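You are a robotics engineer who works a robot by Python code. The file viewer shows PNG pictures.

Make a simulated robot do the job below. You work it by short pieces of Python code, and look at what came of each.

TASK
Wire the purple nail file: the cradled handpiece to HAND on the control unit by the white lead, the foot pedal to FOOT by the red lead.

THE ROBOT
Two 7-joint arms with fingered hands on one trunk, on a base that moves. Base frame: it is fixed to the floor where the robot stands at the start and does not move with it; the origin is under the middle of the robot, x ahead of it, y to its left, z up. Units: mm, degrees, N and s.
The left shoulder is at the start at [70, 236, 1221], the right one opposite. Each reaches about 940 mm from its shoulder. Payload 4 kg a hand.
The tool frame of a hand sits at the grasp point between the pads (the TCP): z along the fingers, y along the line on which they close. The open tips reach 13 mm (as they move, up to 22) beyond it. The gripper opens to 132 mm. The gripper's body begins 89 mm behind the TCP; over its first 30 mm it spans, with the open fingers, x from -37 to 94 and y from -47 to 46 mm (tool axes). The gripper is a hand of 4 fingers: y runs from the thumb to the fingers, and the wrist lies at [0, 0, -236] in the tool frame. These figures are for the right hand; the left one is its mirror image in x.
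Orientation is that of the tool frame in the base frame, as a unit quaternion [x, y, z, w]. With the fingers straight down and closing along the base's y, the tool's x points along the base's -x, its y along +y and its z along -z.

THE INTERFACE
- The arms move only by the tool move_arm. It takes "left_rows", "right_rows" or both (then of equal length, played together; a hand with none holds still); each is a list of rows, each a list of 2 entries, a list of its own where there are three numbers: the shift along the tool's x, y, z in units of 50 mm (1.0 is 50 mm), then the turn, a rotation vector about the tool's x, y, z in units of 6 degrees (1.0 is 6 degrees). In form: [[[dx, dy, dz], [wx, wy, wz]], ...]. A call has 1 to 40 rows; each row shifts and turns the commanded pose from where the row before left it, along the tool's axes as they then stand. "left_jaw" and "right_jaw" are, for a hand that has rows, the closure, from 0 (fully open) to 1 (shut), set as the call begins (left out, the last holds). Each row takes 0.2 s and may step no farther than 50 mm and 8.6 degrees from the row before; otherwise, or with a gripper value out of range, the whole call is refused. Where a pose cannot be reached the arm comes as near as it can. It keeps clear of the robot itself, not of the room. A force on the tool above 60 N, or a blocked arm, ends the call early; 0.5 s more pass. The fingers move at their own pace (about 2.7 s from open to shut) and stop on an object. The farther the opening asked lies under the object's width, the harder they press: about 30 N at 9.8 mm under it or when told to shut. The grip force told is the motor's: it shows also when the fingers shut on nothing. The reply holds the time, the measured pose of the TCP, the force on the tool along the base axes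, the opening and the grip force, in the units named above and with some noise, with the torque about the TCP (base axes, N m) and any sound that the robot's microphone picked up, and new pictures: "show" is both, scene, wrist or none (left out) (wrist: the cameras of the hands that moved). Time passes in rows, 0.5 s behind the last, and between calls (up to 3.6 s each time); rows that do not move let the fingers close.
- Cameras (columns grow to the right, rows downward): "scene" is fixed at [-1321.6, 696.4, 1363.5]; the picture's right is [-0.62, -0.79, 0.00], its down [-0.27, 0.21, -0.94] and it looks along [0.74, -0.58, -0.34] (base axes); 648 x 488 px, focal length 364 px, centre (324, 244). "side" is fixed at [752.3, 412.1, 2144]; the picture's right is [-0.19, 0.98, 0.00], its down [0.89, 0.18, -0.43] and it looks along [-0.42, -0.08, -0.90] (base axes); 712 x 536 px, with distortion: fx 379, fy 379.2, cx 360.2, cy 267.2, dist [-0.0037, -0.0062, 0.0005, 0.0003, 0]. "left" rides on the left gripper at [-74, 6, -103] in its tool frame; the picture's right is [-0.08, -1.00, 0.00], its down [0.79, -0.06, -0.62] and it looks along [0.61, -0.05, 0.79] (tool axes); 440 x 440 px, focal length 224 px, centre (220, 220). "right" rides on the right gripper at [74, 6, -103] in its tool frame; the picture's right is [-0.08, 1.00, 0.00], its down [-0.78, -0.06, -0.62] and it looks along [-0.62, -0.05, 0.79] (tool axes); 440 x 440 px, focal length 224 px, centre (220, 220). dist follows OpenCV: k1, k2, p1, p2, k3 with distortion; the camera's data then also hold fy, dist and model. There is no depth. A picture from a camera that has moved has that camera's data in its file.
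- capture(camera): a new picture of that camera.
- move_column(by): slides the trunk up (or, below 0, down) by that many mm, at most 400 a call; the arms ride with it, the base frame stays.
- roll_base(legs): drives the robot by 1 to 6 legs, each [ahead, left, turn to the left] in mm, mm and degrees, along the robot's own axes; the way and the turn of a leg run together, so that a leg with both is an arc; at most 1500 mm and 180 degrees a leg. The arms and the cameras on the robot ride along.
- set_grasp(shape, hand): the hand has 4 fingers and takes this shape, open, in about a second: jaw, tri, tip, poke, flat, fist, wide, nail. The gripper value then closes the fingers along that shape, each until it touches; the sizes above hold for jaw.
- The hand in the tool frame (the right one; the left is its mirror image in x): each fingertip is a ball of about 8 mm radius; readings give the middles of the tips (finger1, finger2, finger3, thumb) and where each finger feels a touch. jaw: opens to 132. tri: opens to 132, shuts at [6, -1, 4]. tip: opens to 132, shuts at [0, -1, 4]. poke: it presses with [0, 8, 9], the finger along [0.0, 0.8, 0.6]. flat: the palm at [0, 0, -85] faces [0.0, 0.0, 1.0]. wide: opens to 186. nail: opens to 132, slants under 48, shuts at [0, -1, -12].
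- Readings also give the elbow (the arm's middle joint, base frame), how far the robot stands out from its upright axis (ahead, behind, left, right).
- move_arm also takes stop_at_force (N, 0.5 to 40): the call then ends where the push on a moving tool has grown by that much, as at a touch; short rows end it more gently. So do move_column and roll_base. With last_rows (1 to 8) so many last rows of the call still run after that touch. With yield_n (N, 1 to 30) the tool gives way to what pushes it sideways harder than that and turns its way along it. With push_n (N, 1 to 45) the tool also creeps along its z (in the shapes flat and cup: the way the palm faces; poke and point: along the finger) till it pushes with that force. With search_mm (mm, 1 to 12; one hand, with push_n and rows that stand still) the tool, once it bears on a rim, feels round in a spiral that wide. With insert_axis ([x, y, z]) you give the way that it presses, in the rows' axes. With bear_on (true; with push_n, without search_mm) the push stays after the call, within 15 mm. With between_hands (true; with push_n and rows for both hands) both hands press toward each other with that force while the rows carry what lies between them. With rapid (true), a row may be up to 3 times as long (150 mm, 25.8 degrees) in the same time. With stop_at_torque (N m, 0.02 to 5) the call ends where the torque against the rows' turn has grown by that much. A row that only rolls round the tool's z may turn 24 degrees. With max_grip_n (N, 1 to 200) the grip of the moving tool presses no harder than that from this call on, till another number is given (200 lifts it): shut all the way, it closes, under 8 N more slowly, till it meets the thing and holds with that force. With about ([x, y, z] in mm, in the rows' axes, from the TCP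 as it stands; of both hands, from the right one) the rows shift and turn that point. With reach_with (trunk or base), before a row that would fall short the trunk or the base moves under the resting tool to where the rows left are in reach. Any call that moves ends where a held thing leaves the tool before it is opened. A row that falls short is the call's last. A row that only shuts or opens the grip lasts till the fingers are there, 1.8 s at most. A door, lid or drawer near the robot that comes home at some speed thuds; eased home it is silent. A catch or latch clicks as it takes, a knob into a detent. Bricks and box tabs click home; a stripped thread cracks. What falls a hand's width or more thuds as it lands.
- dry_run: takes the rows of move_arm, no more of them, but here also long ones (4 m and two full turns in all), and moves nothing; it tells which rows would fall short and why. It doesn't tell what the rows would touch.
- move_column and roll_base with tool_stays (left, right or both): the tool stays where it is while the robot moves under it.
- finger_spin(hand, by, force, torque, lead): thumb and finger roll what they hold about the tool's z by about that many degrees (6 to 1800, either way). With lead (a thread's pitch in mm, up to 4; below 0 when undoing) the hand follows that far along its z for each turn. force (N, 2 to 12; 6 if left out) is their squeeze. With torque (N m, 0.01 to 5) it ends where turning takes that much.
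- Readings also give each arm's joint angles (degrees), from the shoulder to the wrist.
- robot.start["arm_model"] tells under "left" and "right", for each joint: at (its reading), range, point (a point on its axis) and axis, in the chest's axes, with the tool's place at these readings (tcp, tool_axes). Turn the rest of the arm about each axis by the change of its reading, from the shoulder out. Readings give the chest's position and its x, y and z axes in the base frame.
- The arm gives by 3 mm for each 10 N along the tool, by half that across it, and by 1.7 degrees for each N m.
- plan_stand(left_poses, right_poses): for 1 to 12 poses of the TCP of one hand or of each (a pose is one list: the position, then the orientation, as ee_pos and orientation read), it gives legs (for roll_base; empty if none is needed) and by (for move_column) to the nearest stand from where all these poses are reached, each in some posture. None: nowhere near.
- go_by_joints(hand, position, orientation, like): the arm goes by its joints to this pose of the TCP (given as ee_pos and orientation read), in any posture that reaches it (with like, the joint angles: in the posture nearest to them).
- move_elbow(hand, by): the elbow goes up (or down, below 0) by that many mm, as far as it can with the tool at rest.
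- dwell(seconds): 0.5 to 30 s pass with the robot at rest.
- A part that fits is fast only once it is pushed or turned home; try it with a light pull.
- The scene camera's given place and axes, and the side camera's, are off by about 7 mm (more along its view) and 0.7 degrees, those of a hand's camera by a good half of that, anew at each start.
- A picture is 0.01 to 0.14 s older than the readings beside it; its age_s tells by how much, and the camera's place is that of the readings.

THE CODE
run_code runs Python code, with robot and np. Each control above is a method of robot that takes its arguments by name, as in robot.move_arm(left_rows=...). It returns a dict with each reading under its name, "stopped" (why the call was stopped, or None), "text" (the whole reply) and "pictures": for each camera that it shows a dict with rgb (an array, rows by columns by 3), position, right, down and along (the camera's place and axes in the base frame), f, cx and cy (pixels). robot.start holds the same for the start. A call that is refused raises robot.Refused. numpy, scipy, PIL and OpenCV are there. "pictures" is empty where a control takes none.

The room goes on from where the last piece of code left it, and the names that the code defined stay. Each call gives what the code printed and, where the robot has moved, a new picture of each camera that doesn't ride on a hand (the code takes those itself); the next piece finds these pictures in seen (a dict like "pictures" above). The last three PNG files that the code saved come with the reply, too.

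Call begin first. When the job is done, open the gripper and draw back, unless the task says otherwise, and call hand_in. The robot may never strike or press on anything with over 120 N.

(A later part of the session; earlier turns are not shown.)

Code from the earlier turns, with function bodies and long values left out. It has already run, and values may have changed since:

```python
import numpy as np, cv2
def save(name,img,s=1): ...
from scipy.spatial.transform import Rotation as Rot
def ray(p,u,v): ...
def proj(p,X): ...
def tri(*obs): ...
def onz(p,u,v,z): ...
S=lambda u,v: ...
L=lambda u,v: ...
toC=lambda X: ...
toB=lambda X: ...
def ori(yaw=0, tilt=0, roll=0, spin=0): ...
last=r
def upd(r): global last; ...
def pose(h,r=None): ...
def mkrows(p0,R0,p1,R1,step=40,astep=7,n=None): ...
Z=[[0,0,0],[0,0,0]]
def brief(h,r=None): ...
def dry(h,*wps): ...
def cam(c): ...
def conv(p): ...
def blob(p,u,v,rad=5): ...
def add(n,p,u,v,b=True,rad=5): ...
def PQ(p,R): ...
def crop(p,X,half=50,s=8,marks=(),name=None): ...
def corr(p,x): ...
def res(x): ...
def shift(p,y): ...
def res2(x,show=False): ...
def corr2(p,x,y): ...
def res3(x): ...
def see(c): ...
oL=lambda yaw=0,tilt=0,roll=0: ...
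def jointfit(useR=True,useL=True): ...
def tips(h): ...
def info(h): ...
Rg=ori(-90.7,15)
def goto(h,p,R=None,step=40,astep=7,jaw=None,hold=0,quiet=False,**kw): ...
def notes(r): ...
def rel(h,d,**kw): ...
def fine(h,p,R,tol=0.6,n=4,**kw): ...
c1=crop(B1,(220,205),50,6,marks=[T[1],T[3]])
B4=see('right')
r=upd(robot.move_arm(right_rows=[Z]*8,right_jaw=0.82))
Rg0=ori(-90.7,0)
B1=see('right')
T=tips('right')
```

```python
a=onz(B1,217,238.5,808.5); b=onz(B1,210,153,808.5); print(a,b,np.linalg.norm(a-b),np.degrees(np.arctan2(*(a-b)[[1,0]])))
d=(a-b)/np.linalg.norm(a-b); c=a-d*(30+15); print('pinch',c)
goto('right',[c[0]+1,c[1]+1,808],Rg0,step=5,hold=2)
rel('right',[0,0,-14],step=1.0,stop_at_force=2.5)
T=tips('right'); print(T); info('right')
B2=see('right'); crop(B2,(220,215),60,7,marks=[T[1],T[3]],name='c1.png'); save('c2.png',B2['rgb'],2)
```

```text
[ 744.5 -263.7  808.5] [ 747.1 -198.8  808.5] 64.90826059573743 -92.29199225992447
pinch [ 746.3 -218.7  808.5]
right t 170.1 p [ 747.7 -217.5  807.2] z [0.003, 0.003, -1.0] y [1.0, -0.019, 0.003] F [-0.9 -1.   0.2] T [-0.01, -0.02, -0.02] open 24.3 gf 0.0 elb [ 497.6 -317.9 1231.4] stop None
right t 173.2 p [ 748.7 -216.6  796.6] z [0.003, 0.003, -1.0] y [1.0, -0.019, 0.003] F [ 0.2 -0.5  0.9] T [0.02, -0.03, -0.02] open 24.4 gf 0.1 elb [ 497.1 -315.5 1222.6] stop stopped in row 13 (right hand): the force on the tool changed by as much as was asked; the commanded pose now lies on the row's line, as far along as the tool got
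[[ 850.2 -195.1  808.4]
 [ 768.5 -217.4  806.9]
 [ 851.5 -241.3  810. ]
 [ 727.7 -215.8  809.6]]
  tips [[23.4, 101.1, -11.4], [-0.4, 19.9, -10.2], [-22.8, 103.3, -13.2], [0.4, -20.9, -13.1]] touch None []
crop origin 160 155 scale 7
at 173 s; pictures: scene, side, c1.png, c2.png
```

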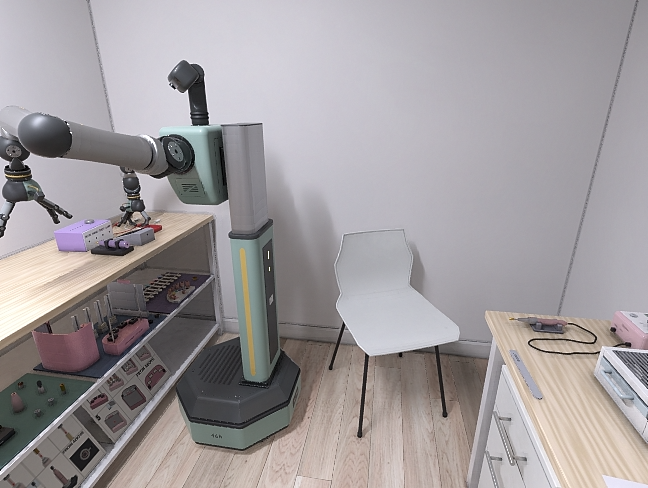

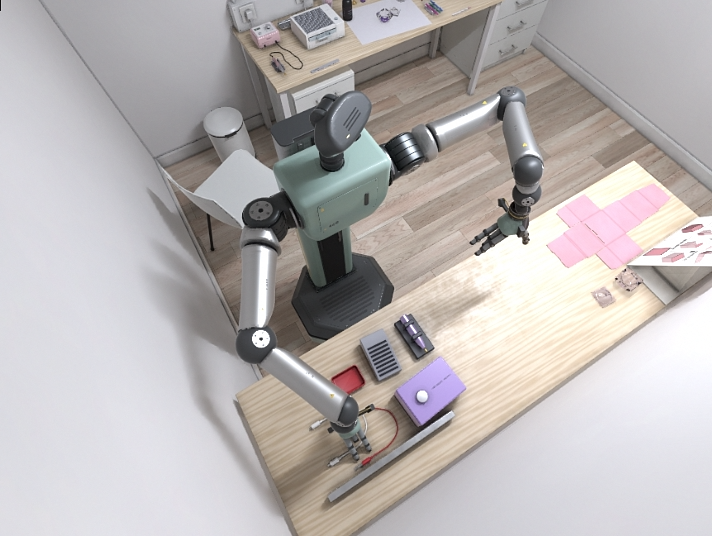

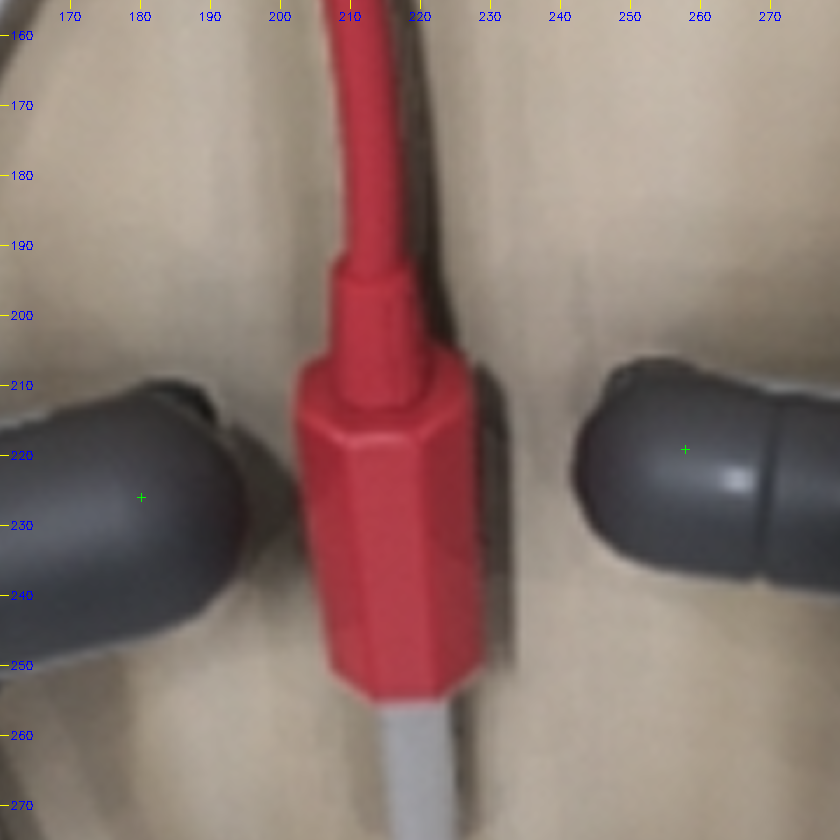

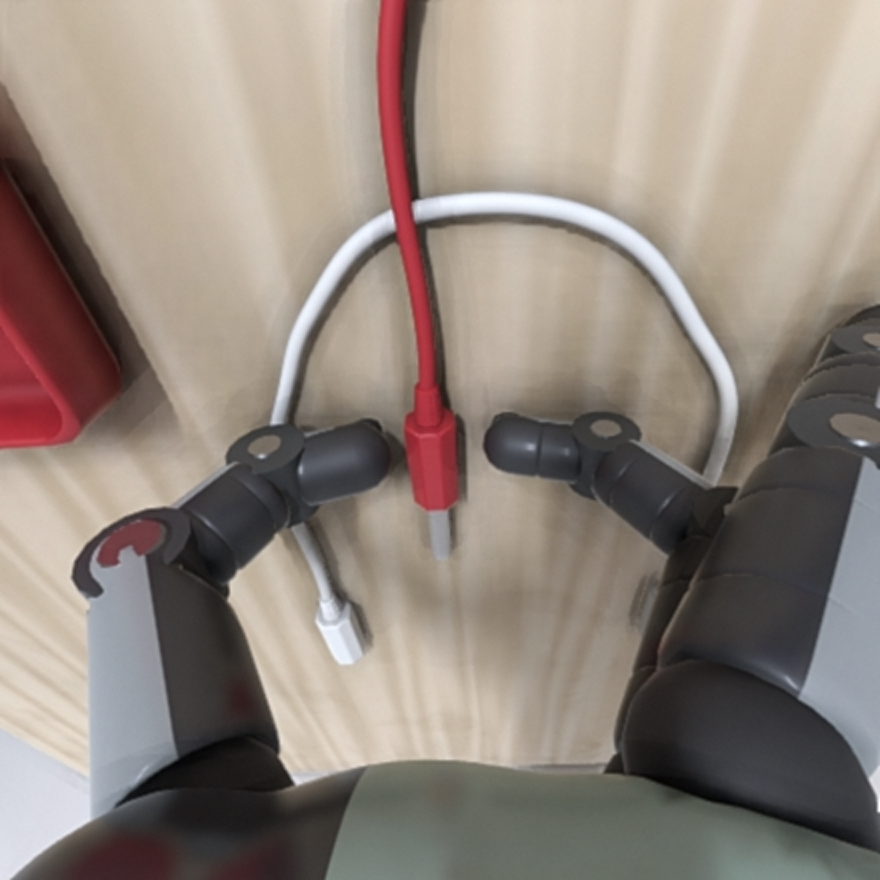

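```python
r=upd(robot.move_arm(right_rows=[Z]*3,push_n=3)); brief('right'); notes(r)
r=upd(robot.move_arm(right_rows=[Z]*6,right_jaw=1.0,max_grip_n=5,push_n=3)); brief('right'); notes(r); info('right')
B3=see('right')
rel('right',[0,0,32],step=8,hold=2); info('right')
B4=see('right')
save('c1.png',np.hstack([crop(B3,(220,225),50,6),crop(B4,(220,225),50,6)]))
```

```text
right t 174.0 p [ 748.7 -216.4  796.2] z [0.003, 0.003, -1.0] y [1.0, -0.019, 0.003] F [-0.9 -0.8  3.5] T [0.0, -0.01, -0.02] open 24.3 gf 0.1 elb [ 499.  -313.8 1221.7] stop None
right t 175.7 p [ 750.1 -215.9  798. ] z [0.011, 0.005, -1.0] y [1.0, -0.019, 0.011] F [ 1.7 -0.1  3.8] T [-0.03, -0.4, 0.0] open 10.1 gf 5.3 elb [ 499.1 -316.1 1222.9] stop None
  tips [[22.8, 97.1, -7.2], [-0.5, 11.0, -12.2], [-23.1, 98.4, -7.7], [0.3, -15.6, -12.7]] touch [[23.0, 97.4, -1.3], [-0.1, 4.9, -12.6], [-22.8, 98.0, -1.3], [-0.2, -8.1, -12.9]] []
right t 177.2 p [ 748.7 -217.9  826.6] z [0.001, 0.007, -1.0] y [1.0, -0.019, 0.001] F [-0.1  0.8 -0.7] T [-0.04, 0.02, -0.01] open 9.3 gf 5.0 elb [ 498.1 -321.2 1240.8] stop None
  tips [[23.1, 83.0, 0.9], [-0.9, 11.1, -11.5], [-23.3, 92.3, -3.0], [-0.4, -14.5, -13.1]] touch [None, [-0.6, 4.7, -11.9], None, [0.1, -7.1, -13.4]] []
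crop origin 170 175 scale 6
crop origin 170 175 scale 6
at 177 s; pictures: scene, side, c1.png
```

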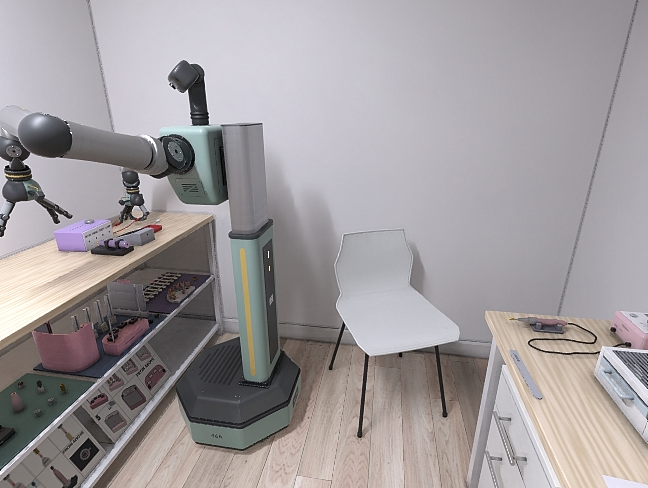

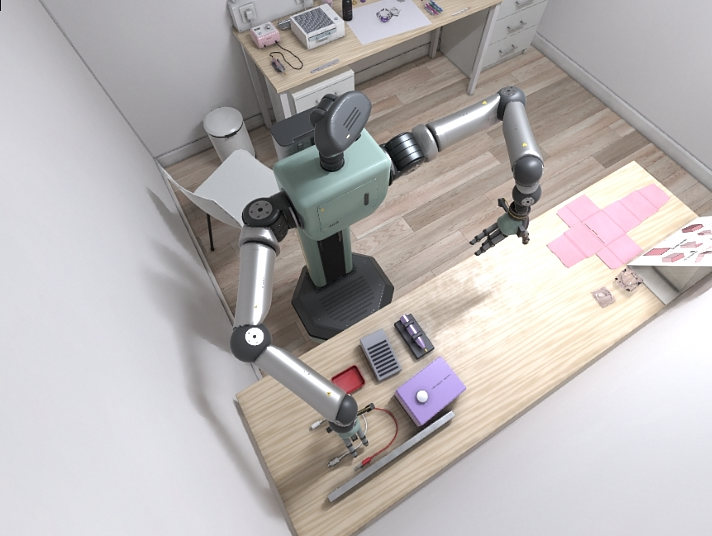

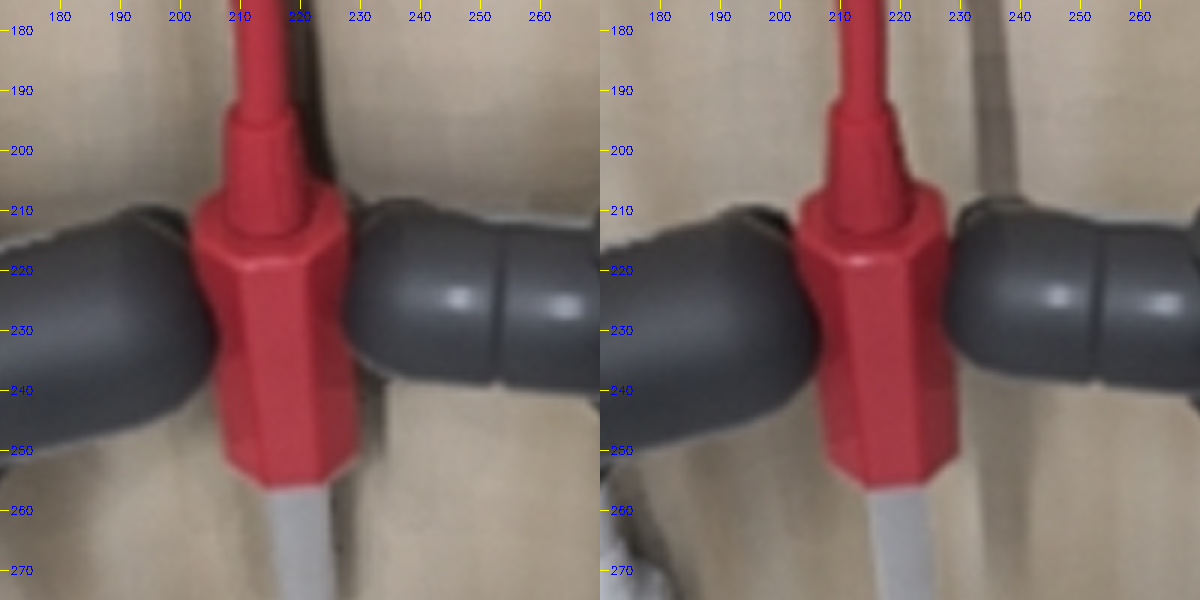

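```python
r=upd(robot.move_arm(right_rows=[Z]*6,right_jaw=1.0,max_grip_n=20)); brief('right'); notes(r); info('right')
r=upd(robot.dwell(seconds=2)); brief('right'); info('right')
B5=see('right'); crop(B5,(220,235),60,7,name='c1.png');
```

```text
right t 178.9 p [ 748.6 -217.9  826.6] z [0.001, 0.007, -1.0] y [1.0, -0.019, 0.001] F [ 0.5  1.3 -0.5] T [0.05, 0.04, 0.0] open 7.6 gf 20.6 elb [ 498.1 -321.2 1240.8] stop None
  tips [[22.4, 78.3, 3.4], [0.2, 10.6, -12.2], [-23.7, 82.6, 1.4], [0.3, -15.0, -13.9]] touch [None, [-0.3, 5.1, -12.7], None, [-0.7, -8.4, -13.2]] []
right t 180.9 p [ 748.6 -217.9  826.6] z [0.001, 0.007, -1.0] y [1.0, -0.019, 0.001] F [ 0.5  1.2 -0.1] T [0.01, 0.03, 0.0] open 7.6 gf 19.8 elb [ 498.1 -321.2 1240.8] stop None
  tips [[22.4, 78.3, 3.4], [0.2, 10.6, -12.2], [-23.4, 78.5, 4.1], [0.3, -15.0, -13.9]] touch [None, [-0.2, 5.1, -12.0], None, [0.2, -8.5, -13.0]] []
crop origin 160 175 scale 7
at 181 s; pictures: scene, side, c1.png
```

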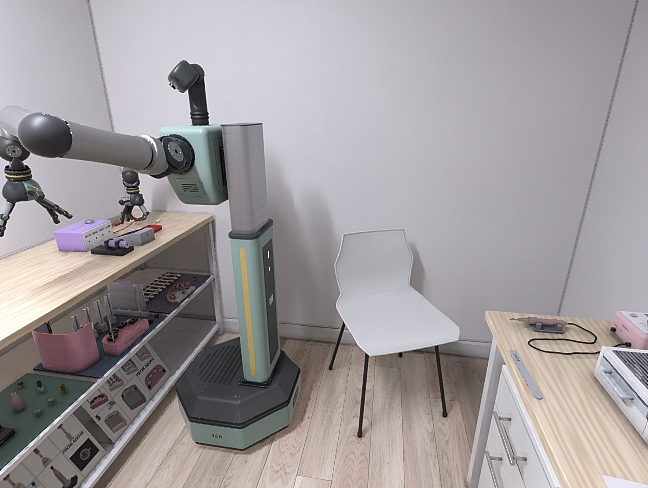

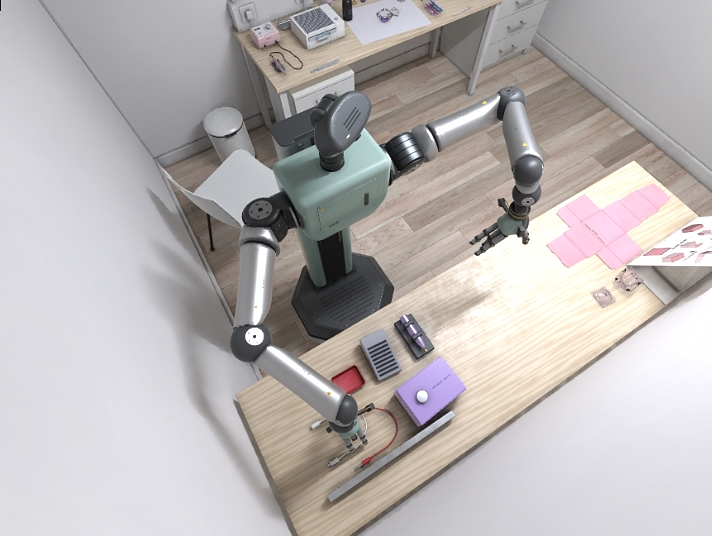

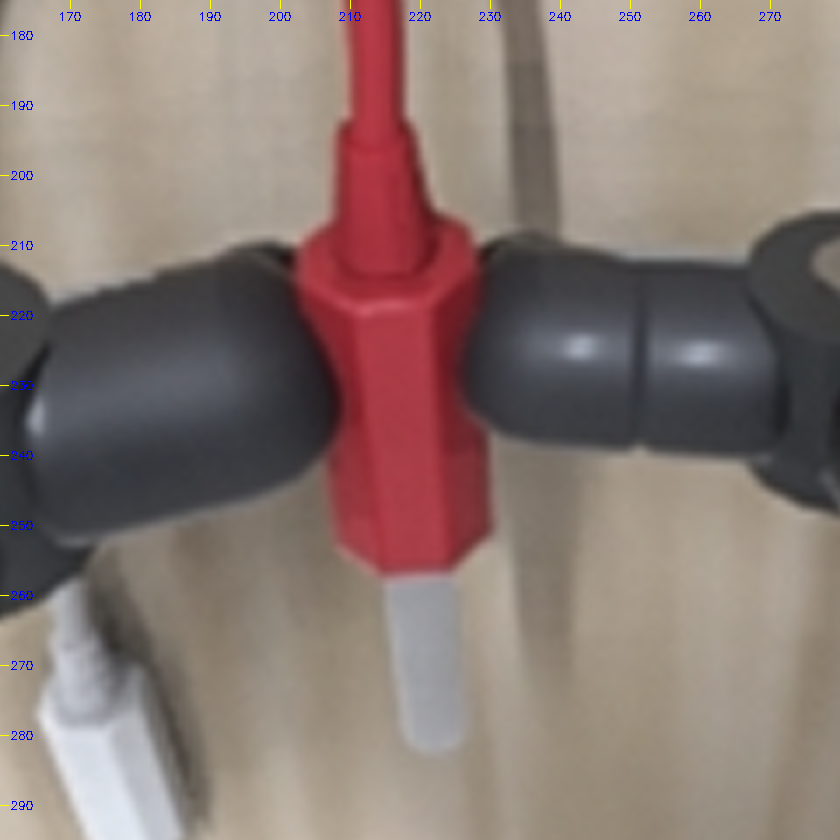

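```python
goto('right',[790,-170,950],Rg0,step=15,hold=1); info('right')
r=upd(robot.move_column(by=235)); brief('right'); notes(r); info('right'); print(r['trunk travel left (down, up)'])
r=upd(robot.dwell(seconds=2))
B=see('right'); save('c1.png',B['rgb'],2)
s_=cam('scene'); crop(s_,(110,170),100,4,name='c2.png');
```

```text
right t 183.5 p [ 789.9 -168.2  952.7] z [-0.001, -0.003, -1.0] y [1.0, -0.012, -0.001] F [ 0.4 -0.3  0.2] T [-0.03, -0.02, 0.0] open 7.6 gf 19.5 elb [ 511.2 -257.9 1309.2] stop None
  tips [[22.4, 78.3, 3.4], [0.2, 10.6, -12.2], [-23.4, 78.5, 4.1], [0.3, -15.0, -13.9]] touch [None, [0.0, 5.5, -12.4], None, [0.7, -8.1, -12.9]] []
right t 187.0 p [ 790.  -167.6 1187.6] z [-0.002, -0.005, -1.0] y [1.0, -0.012, -0.002] F [ 0.4 -0.2 -0.5] T [0.03, 0.02, 0.0] open 7.6 gf 19.6 elb [ 513.5 -258.5 1547.1] stop None
  tips [[22.4, 78.3, 3.4], [0.2, 10.6, -12.2], [-23.4, 78.5, 4.1], [0.3, -15.0, -13.9]] touch [None, [-0.3, 4.9, -12.0], None, [-0.2, -7.9, -13.2]] []
[-940.0, 0.0]
crop origin 10 70 scale 4
at 190 s; pictures: scene, side, c1.png, c2.png
```

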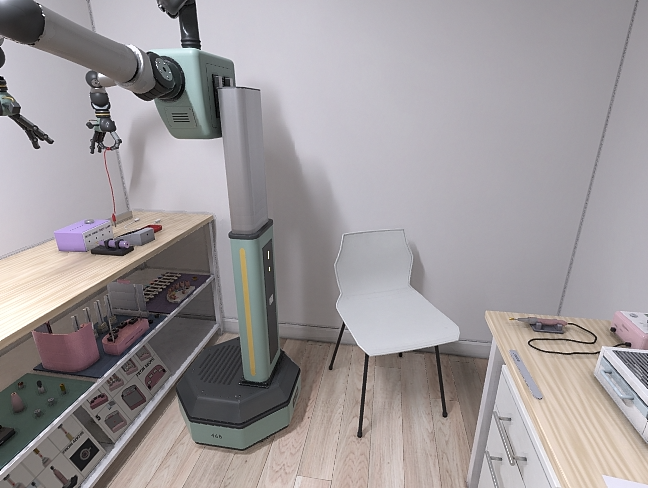

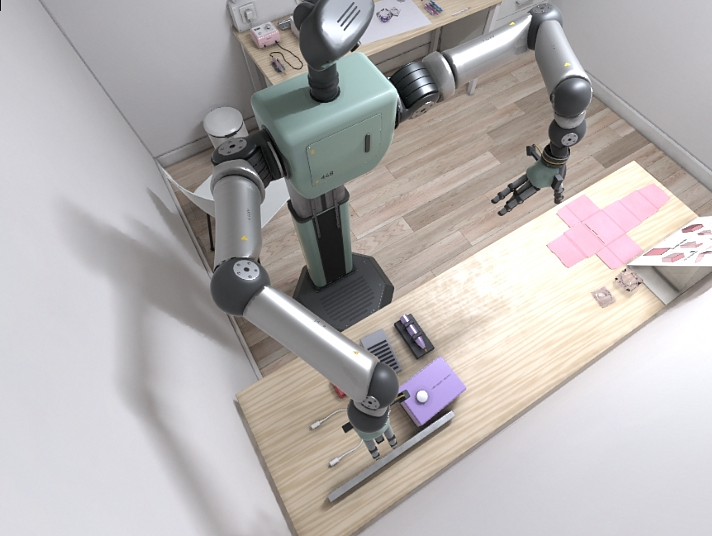

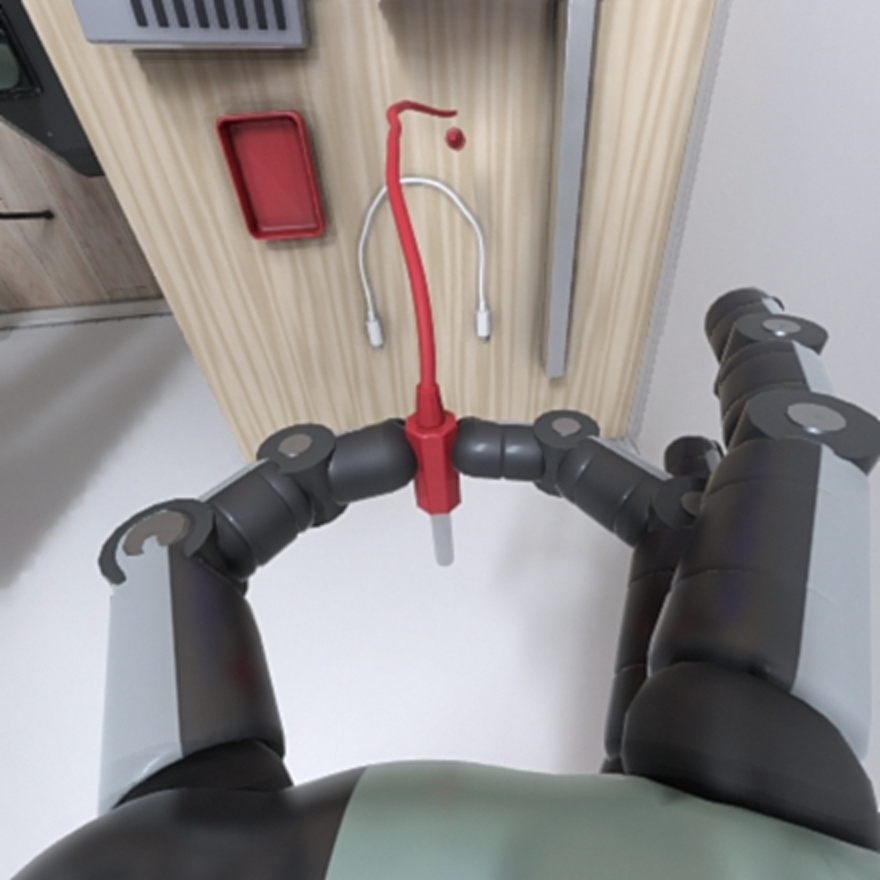

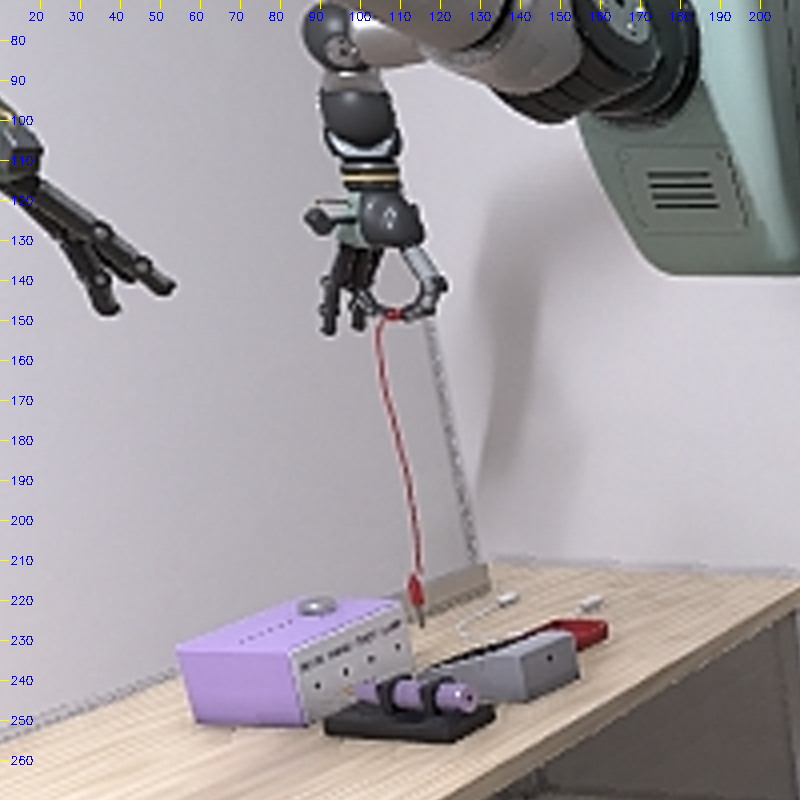

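```python
r=upd(robot.dwell(seconds=1))
B_=see('right')
save('c1.png',np.hstack([crop(B,(215,62),30,10),crop(B_,(215,62),30,10)]))
Lc=see('left'); save('c2.png',Lc['rgb'],2)
print(tri((B,227.5,69),(s_,114,217.5)),tri((B,227.5,69),(s_,115.5,226)))
```

```text
crop origin 185 32 scale 10
crop origin 185 32 scale 10
(array([ 801.2, -130.9,  876.3]), [5.1, 5.1]) (array([ 803. , -133.6,  831.9]), [3.7, 3.7])
at 195 s; pictures: scene, side, c1.png, c2.png
```

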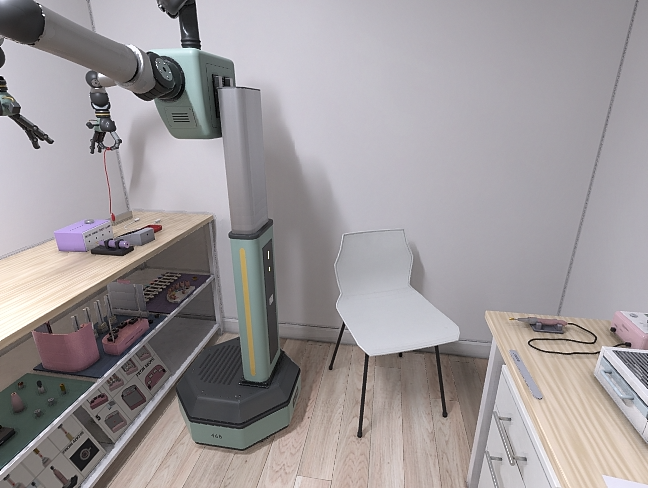

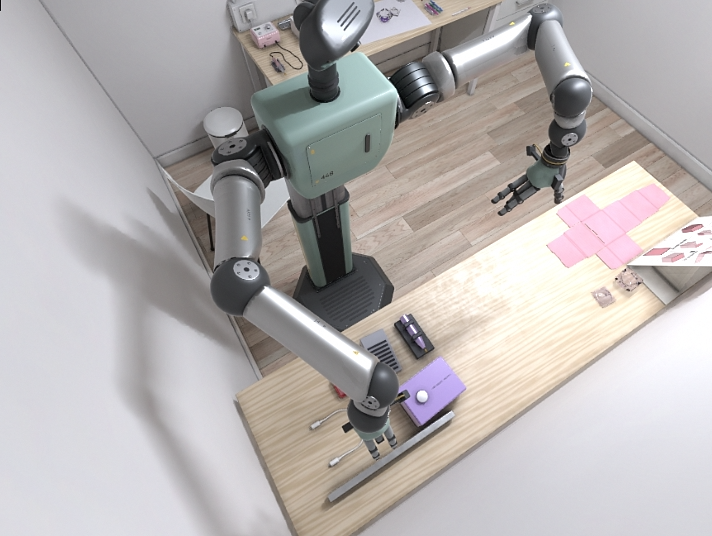

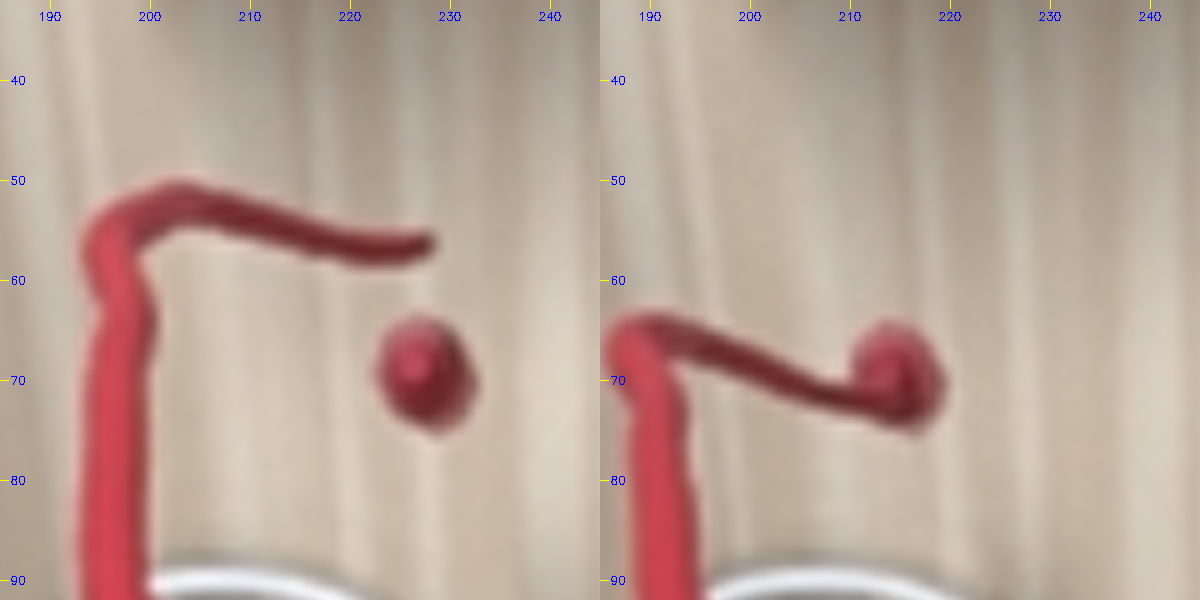

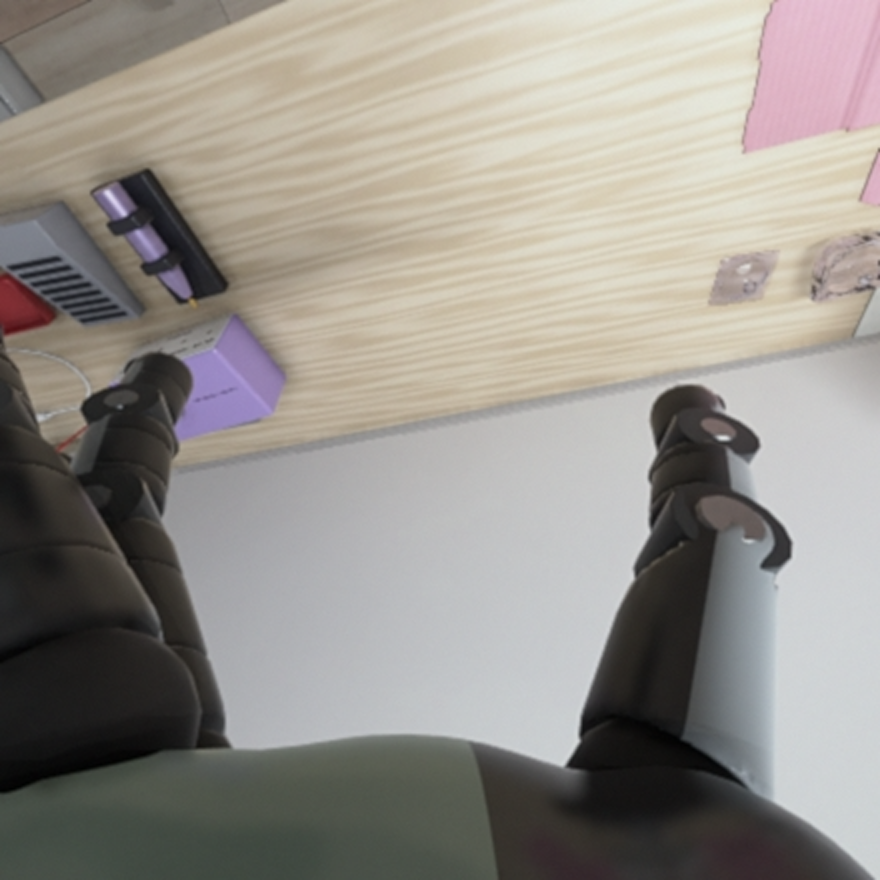

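```python
print(last['left_joint angles']); brief('left')
dry('left',([680,650,1270],oL(-20,10)))
dry('left',([650,680,1250],oL(0,5)))
dry('right',([680,-168,1250],Rg0),([620,-100,1250],Rg0),([620,250,1250],Rg0),([620,280,1160],Rg0))
dry('right',([680,-168,1250],ori(-70,0)),([620,-100,1250],ori(-60,0)),([620,250,1250],ori(-60,0)),([620,280,1160],ori(-60,0)))
```

```text
[159.7, 75.5, -145.7, 121.0, -84.5, 15.4, 19.9]
left t 194.2 p [ 563.6  506.6 1270.4] z [0.161, -0.061, -0.985] y [-0.345, -0.939, 0.001] F [ 0.6 -0.1  0. ] T [0.0, 0.0, -0.02] open 131.8 gf 0.1 elb [ 257.3  660.4 1547.7] stop None
every row is in reach
left fingertips at the last pose, as now bent (base frame): [[79.0, 832.0, 1277.0], [92.0, 868.0, 1264.0], [121.0, 849.0, 1285.0], [35.0, 1007.0, 1265.0]]
every row is in reach
left fingertips at the last pose, as now bent (base frame): [[72.0, 846.0, 1259.0], [71.0, 884.0, 1244.0], [106.0, 877.0, 1263.0], [-30.0, 995.0, 1245.0]]
right hand would fall short: row 5, 6, 7 (row 5: joint 5, 7 at its end (1 is at the shoulder); short by 11.0 mm and 0.0 degrees; another posture of the arm reaches the last pose; with reach_with the robot looks for a place from which the rows are in reach)
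right fingertips at the last pose, as now bent (base frame): [[311.0, 692.0, 1156.0], [276.0, 629.0, 1172.0], [342.0, 658.0, 1156.0], [258.0, 613.0, 1173.0]]
every row is in reach
right fingertips at the last pose, as now bent (base frame): [[270.0, 704.0, 1156.0], [272.0, 632.0, 1172.0], [314.0, 690.0, 1156.0], [265.0, 609.0, 1173.0]]
at 196 s; pictures: scene, side
```

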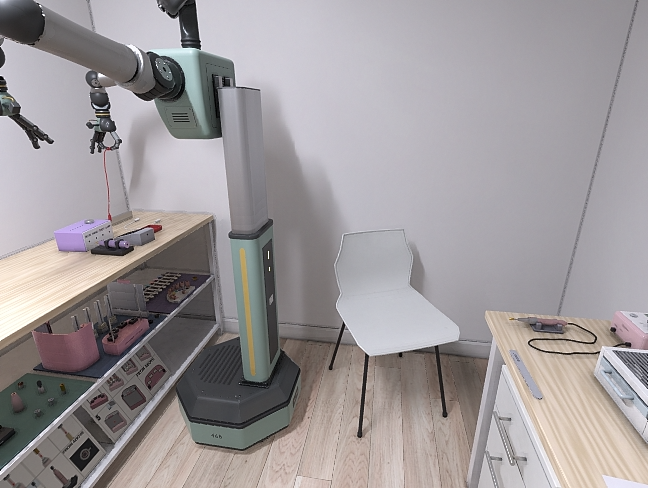

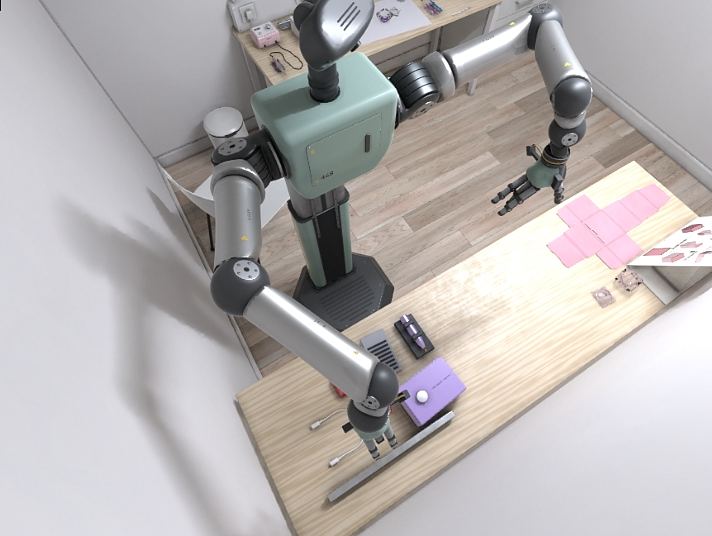

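```python
a=onz(B2,221.5,278.5,806); b=onz(B2,213.3,192.5,806); print('flat',a,b,np.linalg.norm(a-b))
def tocam_tool(p,h):
    # camera in the tool frame (uses present pose)
    t,R=pose(h); q=dict(p); q['position']=R.T@(p['position']-t)
    for k in['right','down','along']: q[k]=R.T@p[k]
    return q
r=upd(robot.dwell(seconds=0.5))
CT={h:tocam_tool(see(h),h) for h in('right','left')}
for h in CT: print(h,CT[h]['position'],np.round(CT[h]['along'],3).tolist())
def heldfit(h,tip,sr,z0,pitches=(-6,-3,0,3,6)):
    sg=-1 if h=='right' else 1
    for t in pitches:
        n=np.array([-sg*np.sin(np.radians(t)),0,np.cos(np.radians(t))]); out=[]
        for q in(tip,sr):
            o,d=ray(CT[h],*q); out.append(o+d*((np.array([0,0,z0])-o)@n)/(d@n))
        print(t,out[0],out[1],round(np.linalg.norm(out[0]-out[1]),1))
heldfit('right',(222.3,282.5),(213.7,192.5),-12.6)
goto('left',[660,660,1250],oL(0,5))
Rh=ori(-60,0)
goto('right',[680,-168,1250],ori(-70,0),step=12,astep=3)
goto('right',[630,-100,1250],Rh,step=12,astep=3)
goto('right',[630,220,1250],Rh,step=12); info('right')
dry('left',([600,480,1100],oL(60,-20)),([540,400,1020],oL(120,-60)),([607,260,938],oL(120,-60)),([590,230,950],oL(90,0)),([600,200,950],oL(40,20)),([690,34,950],oL(4.5,30)))
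```

```text
flat [ 744.5 -266.3  806. ] [ 747.  -199.5  806. ] 66.88839239442788
right [  73.1    7.2 -101.5] [-0.617, -0.053, 0.785]
left [ -71.     4.6 -103.9] [0.618, -0.047, 0.785]
-6 [-42.2  -1.2 -17. ] [ 18.5  -0.5 -10.7] 61.0
-3 [-45.   -1.4 -15. ] [ 19.1  -0.4 -11.6] 64.2
0 [-48.2  -1.6 -12.6] [ 19.7  -0.4 -12.6] 67.9
3 [-51.9  -1.9  -9.9] [ 20.3  -0.3 -13.7] 72.4
6 [-56.3  -2.2  -6.7] [ 21.   -0.2 -14.8] 77.8
left t 198.0 p [ 659.9  660.3 1247.9] z [0.088, -0.005, -0.996] y [-0.007, -1.0, 0.004] F [-0.4  0.1  0.7] T [0.04, -0.03, -0.03] open 131.8 gf 0.0 elb [ 339.9  621.8 1577.6] stop None
right t 200.7 p [ 680.8 -169.  1248.9] z [0.001, -0.002, -1.0] y [0.938, 0.347, 0.0] F [-0.3  0.4 -0.2] T [-0.01, -0.02, -0.01] open 7.6 gf 20.3 elb [ 443.8 -336.9 1610.7] stop None
right t 202.9 p [ 630.8 -101.  1250.1] z [-0.006, 0.001, -1.0] y [0.869, 0.495, -0.005] F [-0.5  1.  -0.1] T [-0.03, -0.0, -0.06] open 7.6 gf 19.7 elb [ 447.3 -326.8 1620.2] stop None
right t 209.3 p [ 628.7  220.3 1249.3] z [0.003, -0.0, -1.0] y [0.868, 0.496, 0.002] F [ 0.6 -0.3 -0.7] T [-0.01, -0.04, -0.01] open 7.6 gf 20.0 elb [ 494.4  -44.4 1609.2] stop None
  tips [[22.4, 78.3, 3.4], [0.2, 10.6, -12.2], [-23.4, 78.5, 4.1], [-0.1, -14.3, -12.9]] touch [None, [-0.1, 6.0, -12.0], None, [0.3, -6.9, -13.5]] []
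left hand would fall short: row 17, 18, 19, 20, 21, 22, 23, 24 (row 17: the arm would meet the other arm; short by 3.0 mm and 5.0 degrees; another posture of the arm reaches the last pose; with reach_with the robot looks for a place from which the rows are in reach)
left fingertips at the last pose, as now bent (base frame): [[545.0, 404.0, 949.0], [543.0, 444.0, 946.0], [572.0, 433.0, 972.0], [433.0, 546.0, 947.0]]
at 209 s; pictures: scene, side
```

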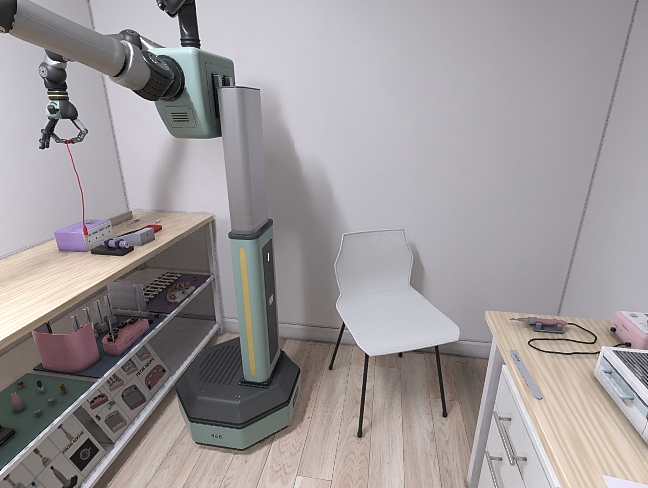

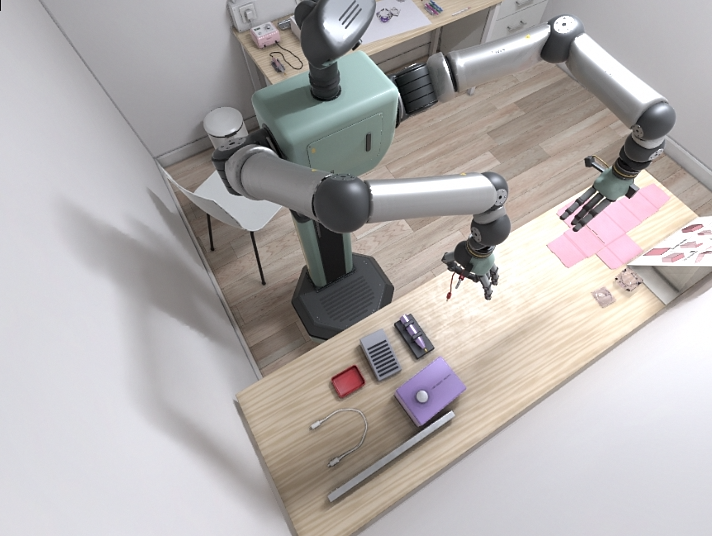

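```python
goto('left',[600,520,1100],oL(60,-20))
goto('left',[550,370,990],oL(120,-60),jaw=0.6,hold=3); print(last['left_joint angles'])
ims=[]
for i in range(4):
    r=upd(robot.dwell(seconds=0.5)); p=see('left'); ims.append(p['rgb'])
save('c1.png',np.vstack([np.hstack(ims[:2]),np.hstack(ims[2:])]),1.3)
```

```text
left t 212.5 p [ 599.8  520.5 1101.6] z [-0.172, -0.3, -0.938] y [0.868, -0.497, -0.0] F [-0.2  0.6 -0.1] T [0.0, -0.03, 0.02] open 131.8 gf 0.1 elb [ 375.1  624.4 1503.9] stop None
left t 215.4 p [551.7 370.3 989.2] z [0.436, -0.749, -0.499] y [0.865, 0.502, 0.002] F [-0.2 -0.1 -0.2] T [0.0, -0.01, 0.02] open 52.0 gf 0.1 elb [ 268.   663.2 1397.5] stop None
[61.8, 78.8, -122.6, 104.3, 13.4, 23.7, 140.1]
at 217 s; pictures: scene, side, c1.png
```

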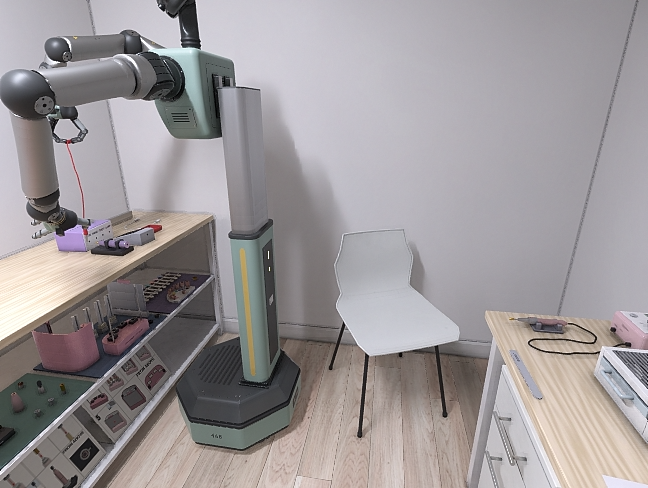

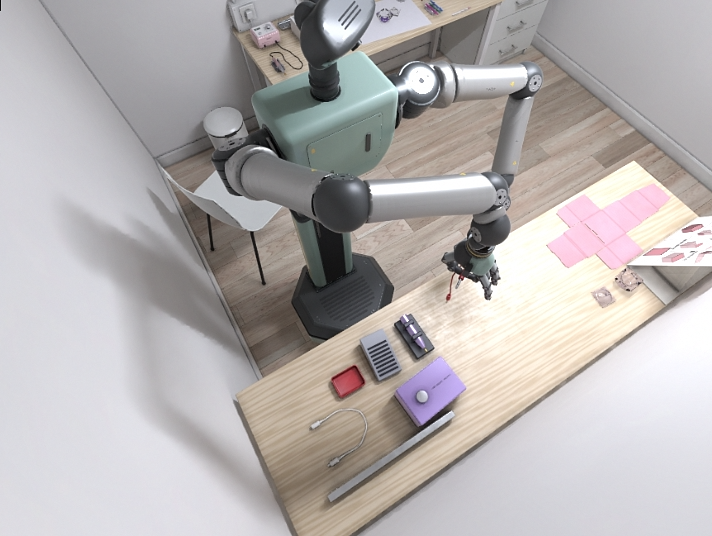

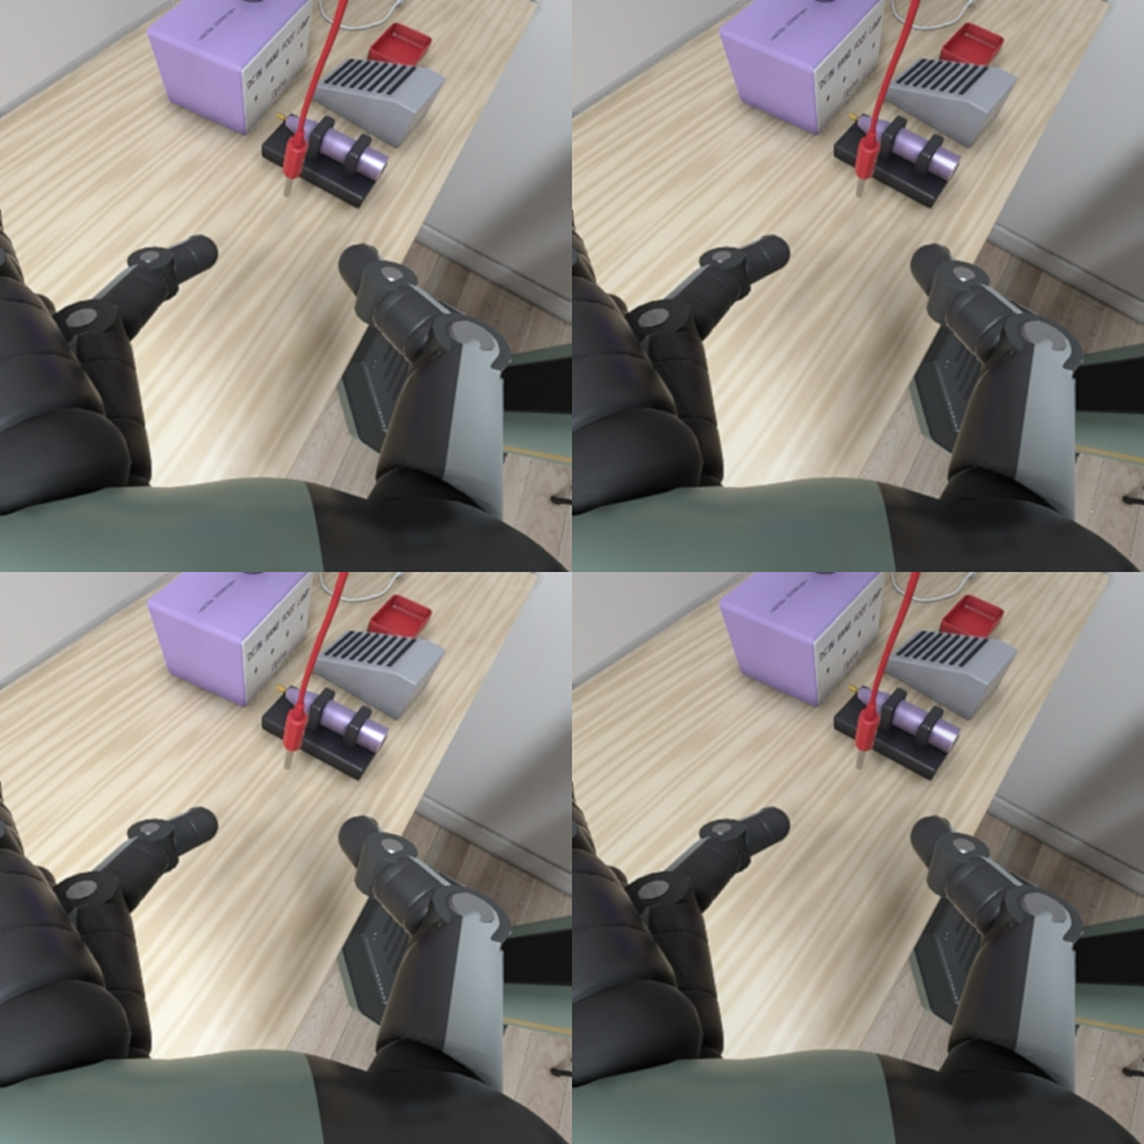

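```python
H0=see('left')
goto('left',[610,350,950],oL(105,-60),hold=3); H1=see('left')
goto('left',[530,310,950],oL(140,-60),hold=3); H2=see('left')
def redc(p):
    im=p['rgb'].astype(int); return (im[...,0]-im[...,1]>60)&(im[...,0]-im[...,2]>50)
X_=[603,260,938]
save('c1.png',np.hstack([crop(H0,(226,128),40,5),crop(H1,X_,40,5),crop(H2,X_,40,5)]))
save('c2.png',np.hstack([H1['rgb'],H2['rgb']]),1.3)
```

```text
left t 218.7 p [608.7 350.3 950. ] z [0.222, -0.838, -0.499] y [0.966, 0.257, -0.003] F [-0.1 -0.1 -0.1] T [0.01, 0.03, 0.01] open 52.0 gf 0.0 elb [ 353.8  620.6 1360. ] stop None
left t 220.7 p [531.4 311.6 949.7] z [0.66, -0.557, -0.504] y [0.646, 0.763, 0.001] F [-0.4  0.1 -0.9] T [-0.01, -0.04, 0.0] open 52.0 gf 0.0 elb [ 285.9  642.5 1341.8] stop None
crop origin 186 88 scale 5
crop origin 216 71 scale 5
crop origin 169 61 scale 5
at 221 s; pictures: scene, side, c1.png, c2.png
```

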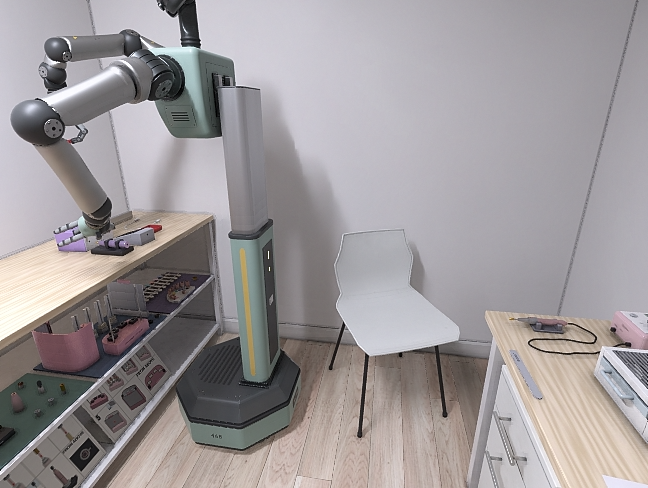

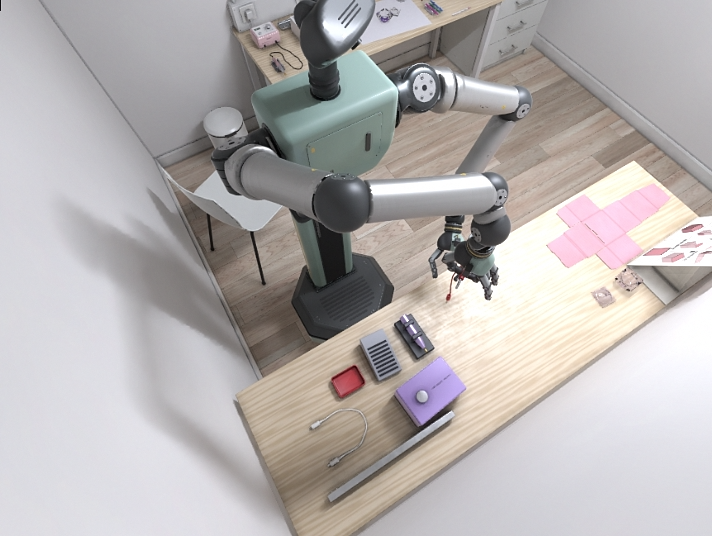

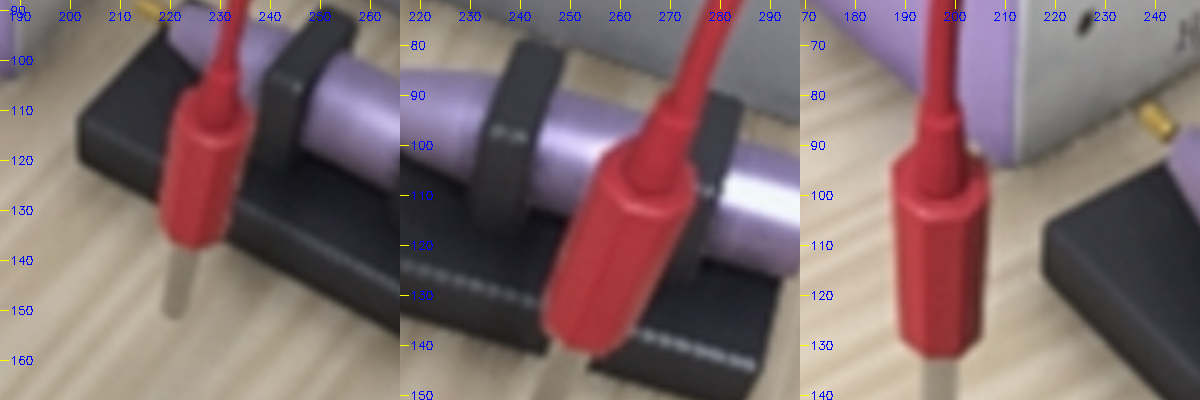

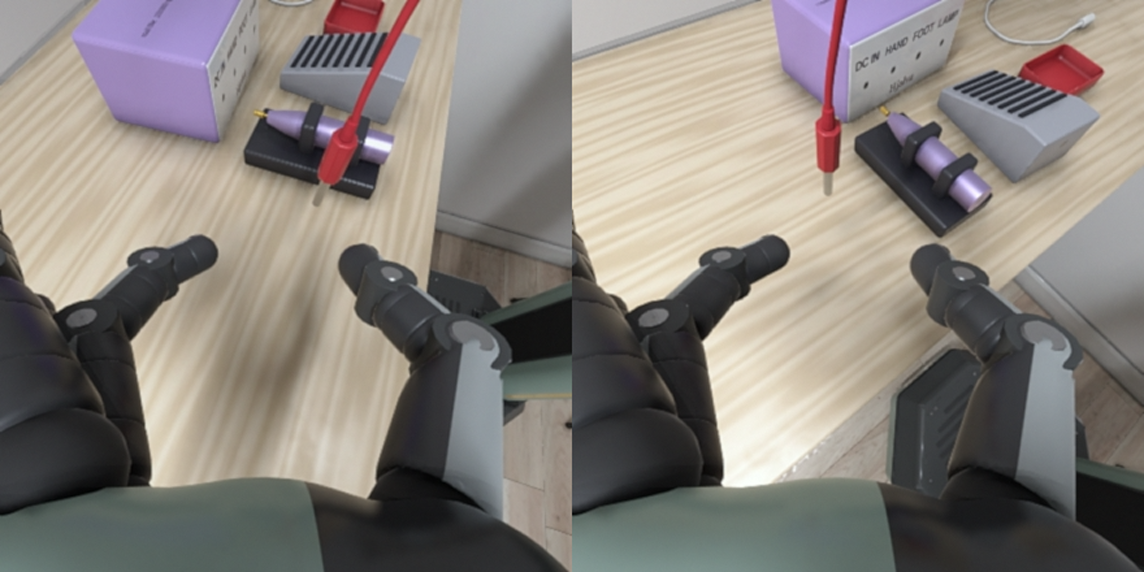

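```python
save('c1.png',np.hstack([crop(H0,(226,128),36,6),crop(H1,(258,125),36,6),crop(H2,(197,116),36,6)]))
sr,e1=tri((H0,231.3,102.5),(H1,272.6,94.8),(H2,197.3,83.5)); tp,e2=tri((H0,220.7,150.2),(H1,244.0,156.5),(H2,196.8,148.5))
print(sr,e1,tp,e2,np.linalg.norm(sr-tp),np.round((tp-sr)/np.linalg.norm(tp-sr),3).tolist())
```

```text
crop origin 190 92 scale 6
crop origin 222 89 scale 6
crop origin 161 80 scale 6
[595.1 275.4 965. ] [0.3, 1.0, 1.2] [601.9 273.  897.6] [0.4, 2.2, 2.0] 67.82865292573392 [0.101, -0.035, -0.994]
at 221 s; pictures: c1.png
```

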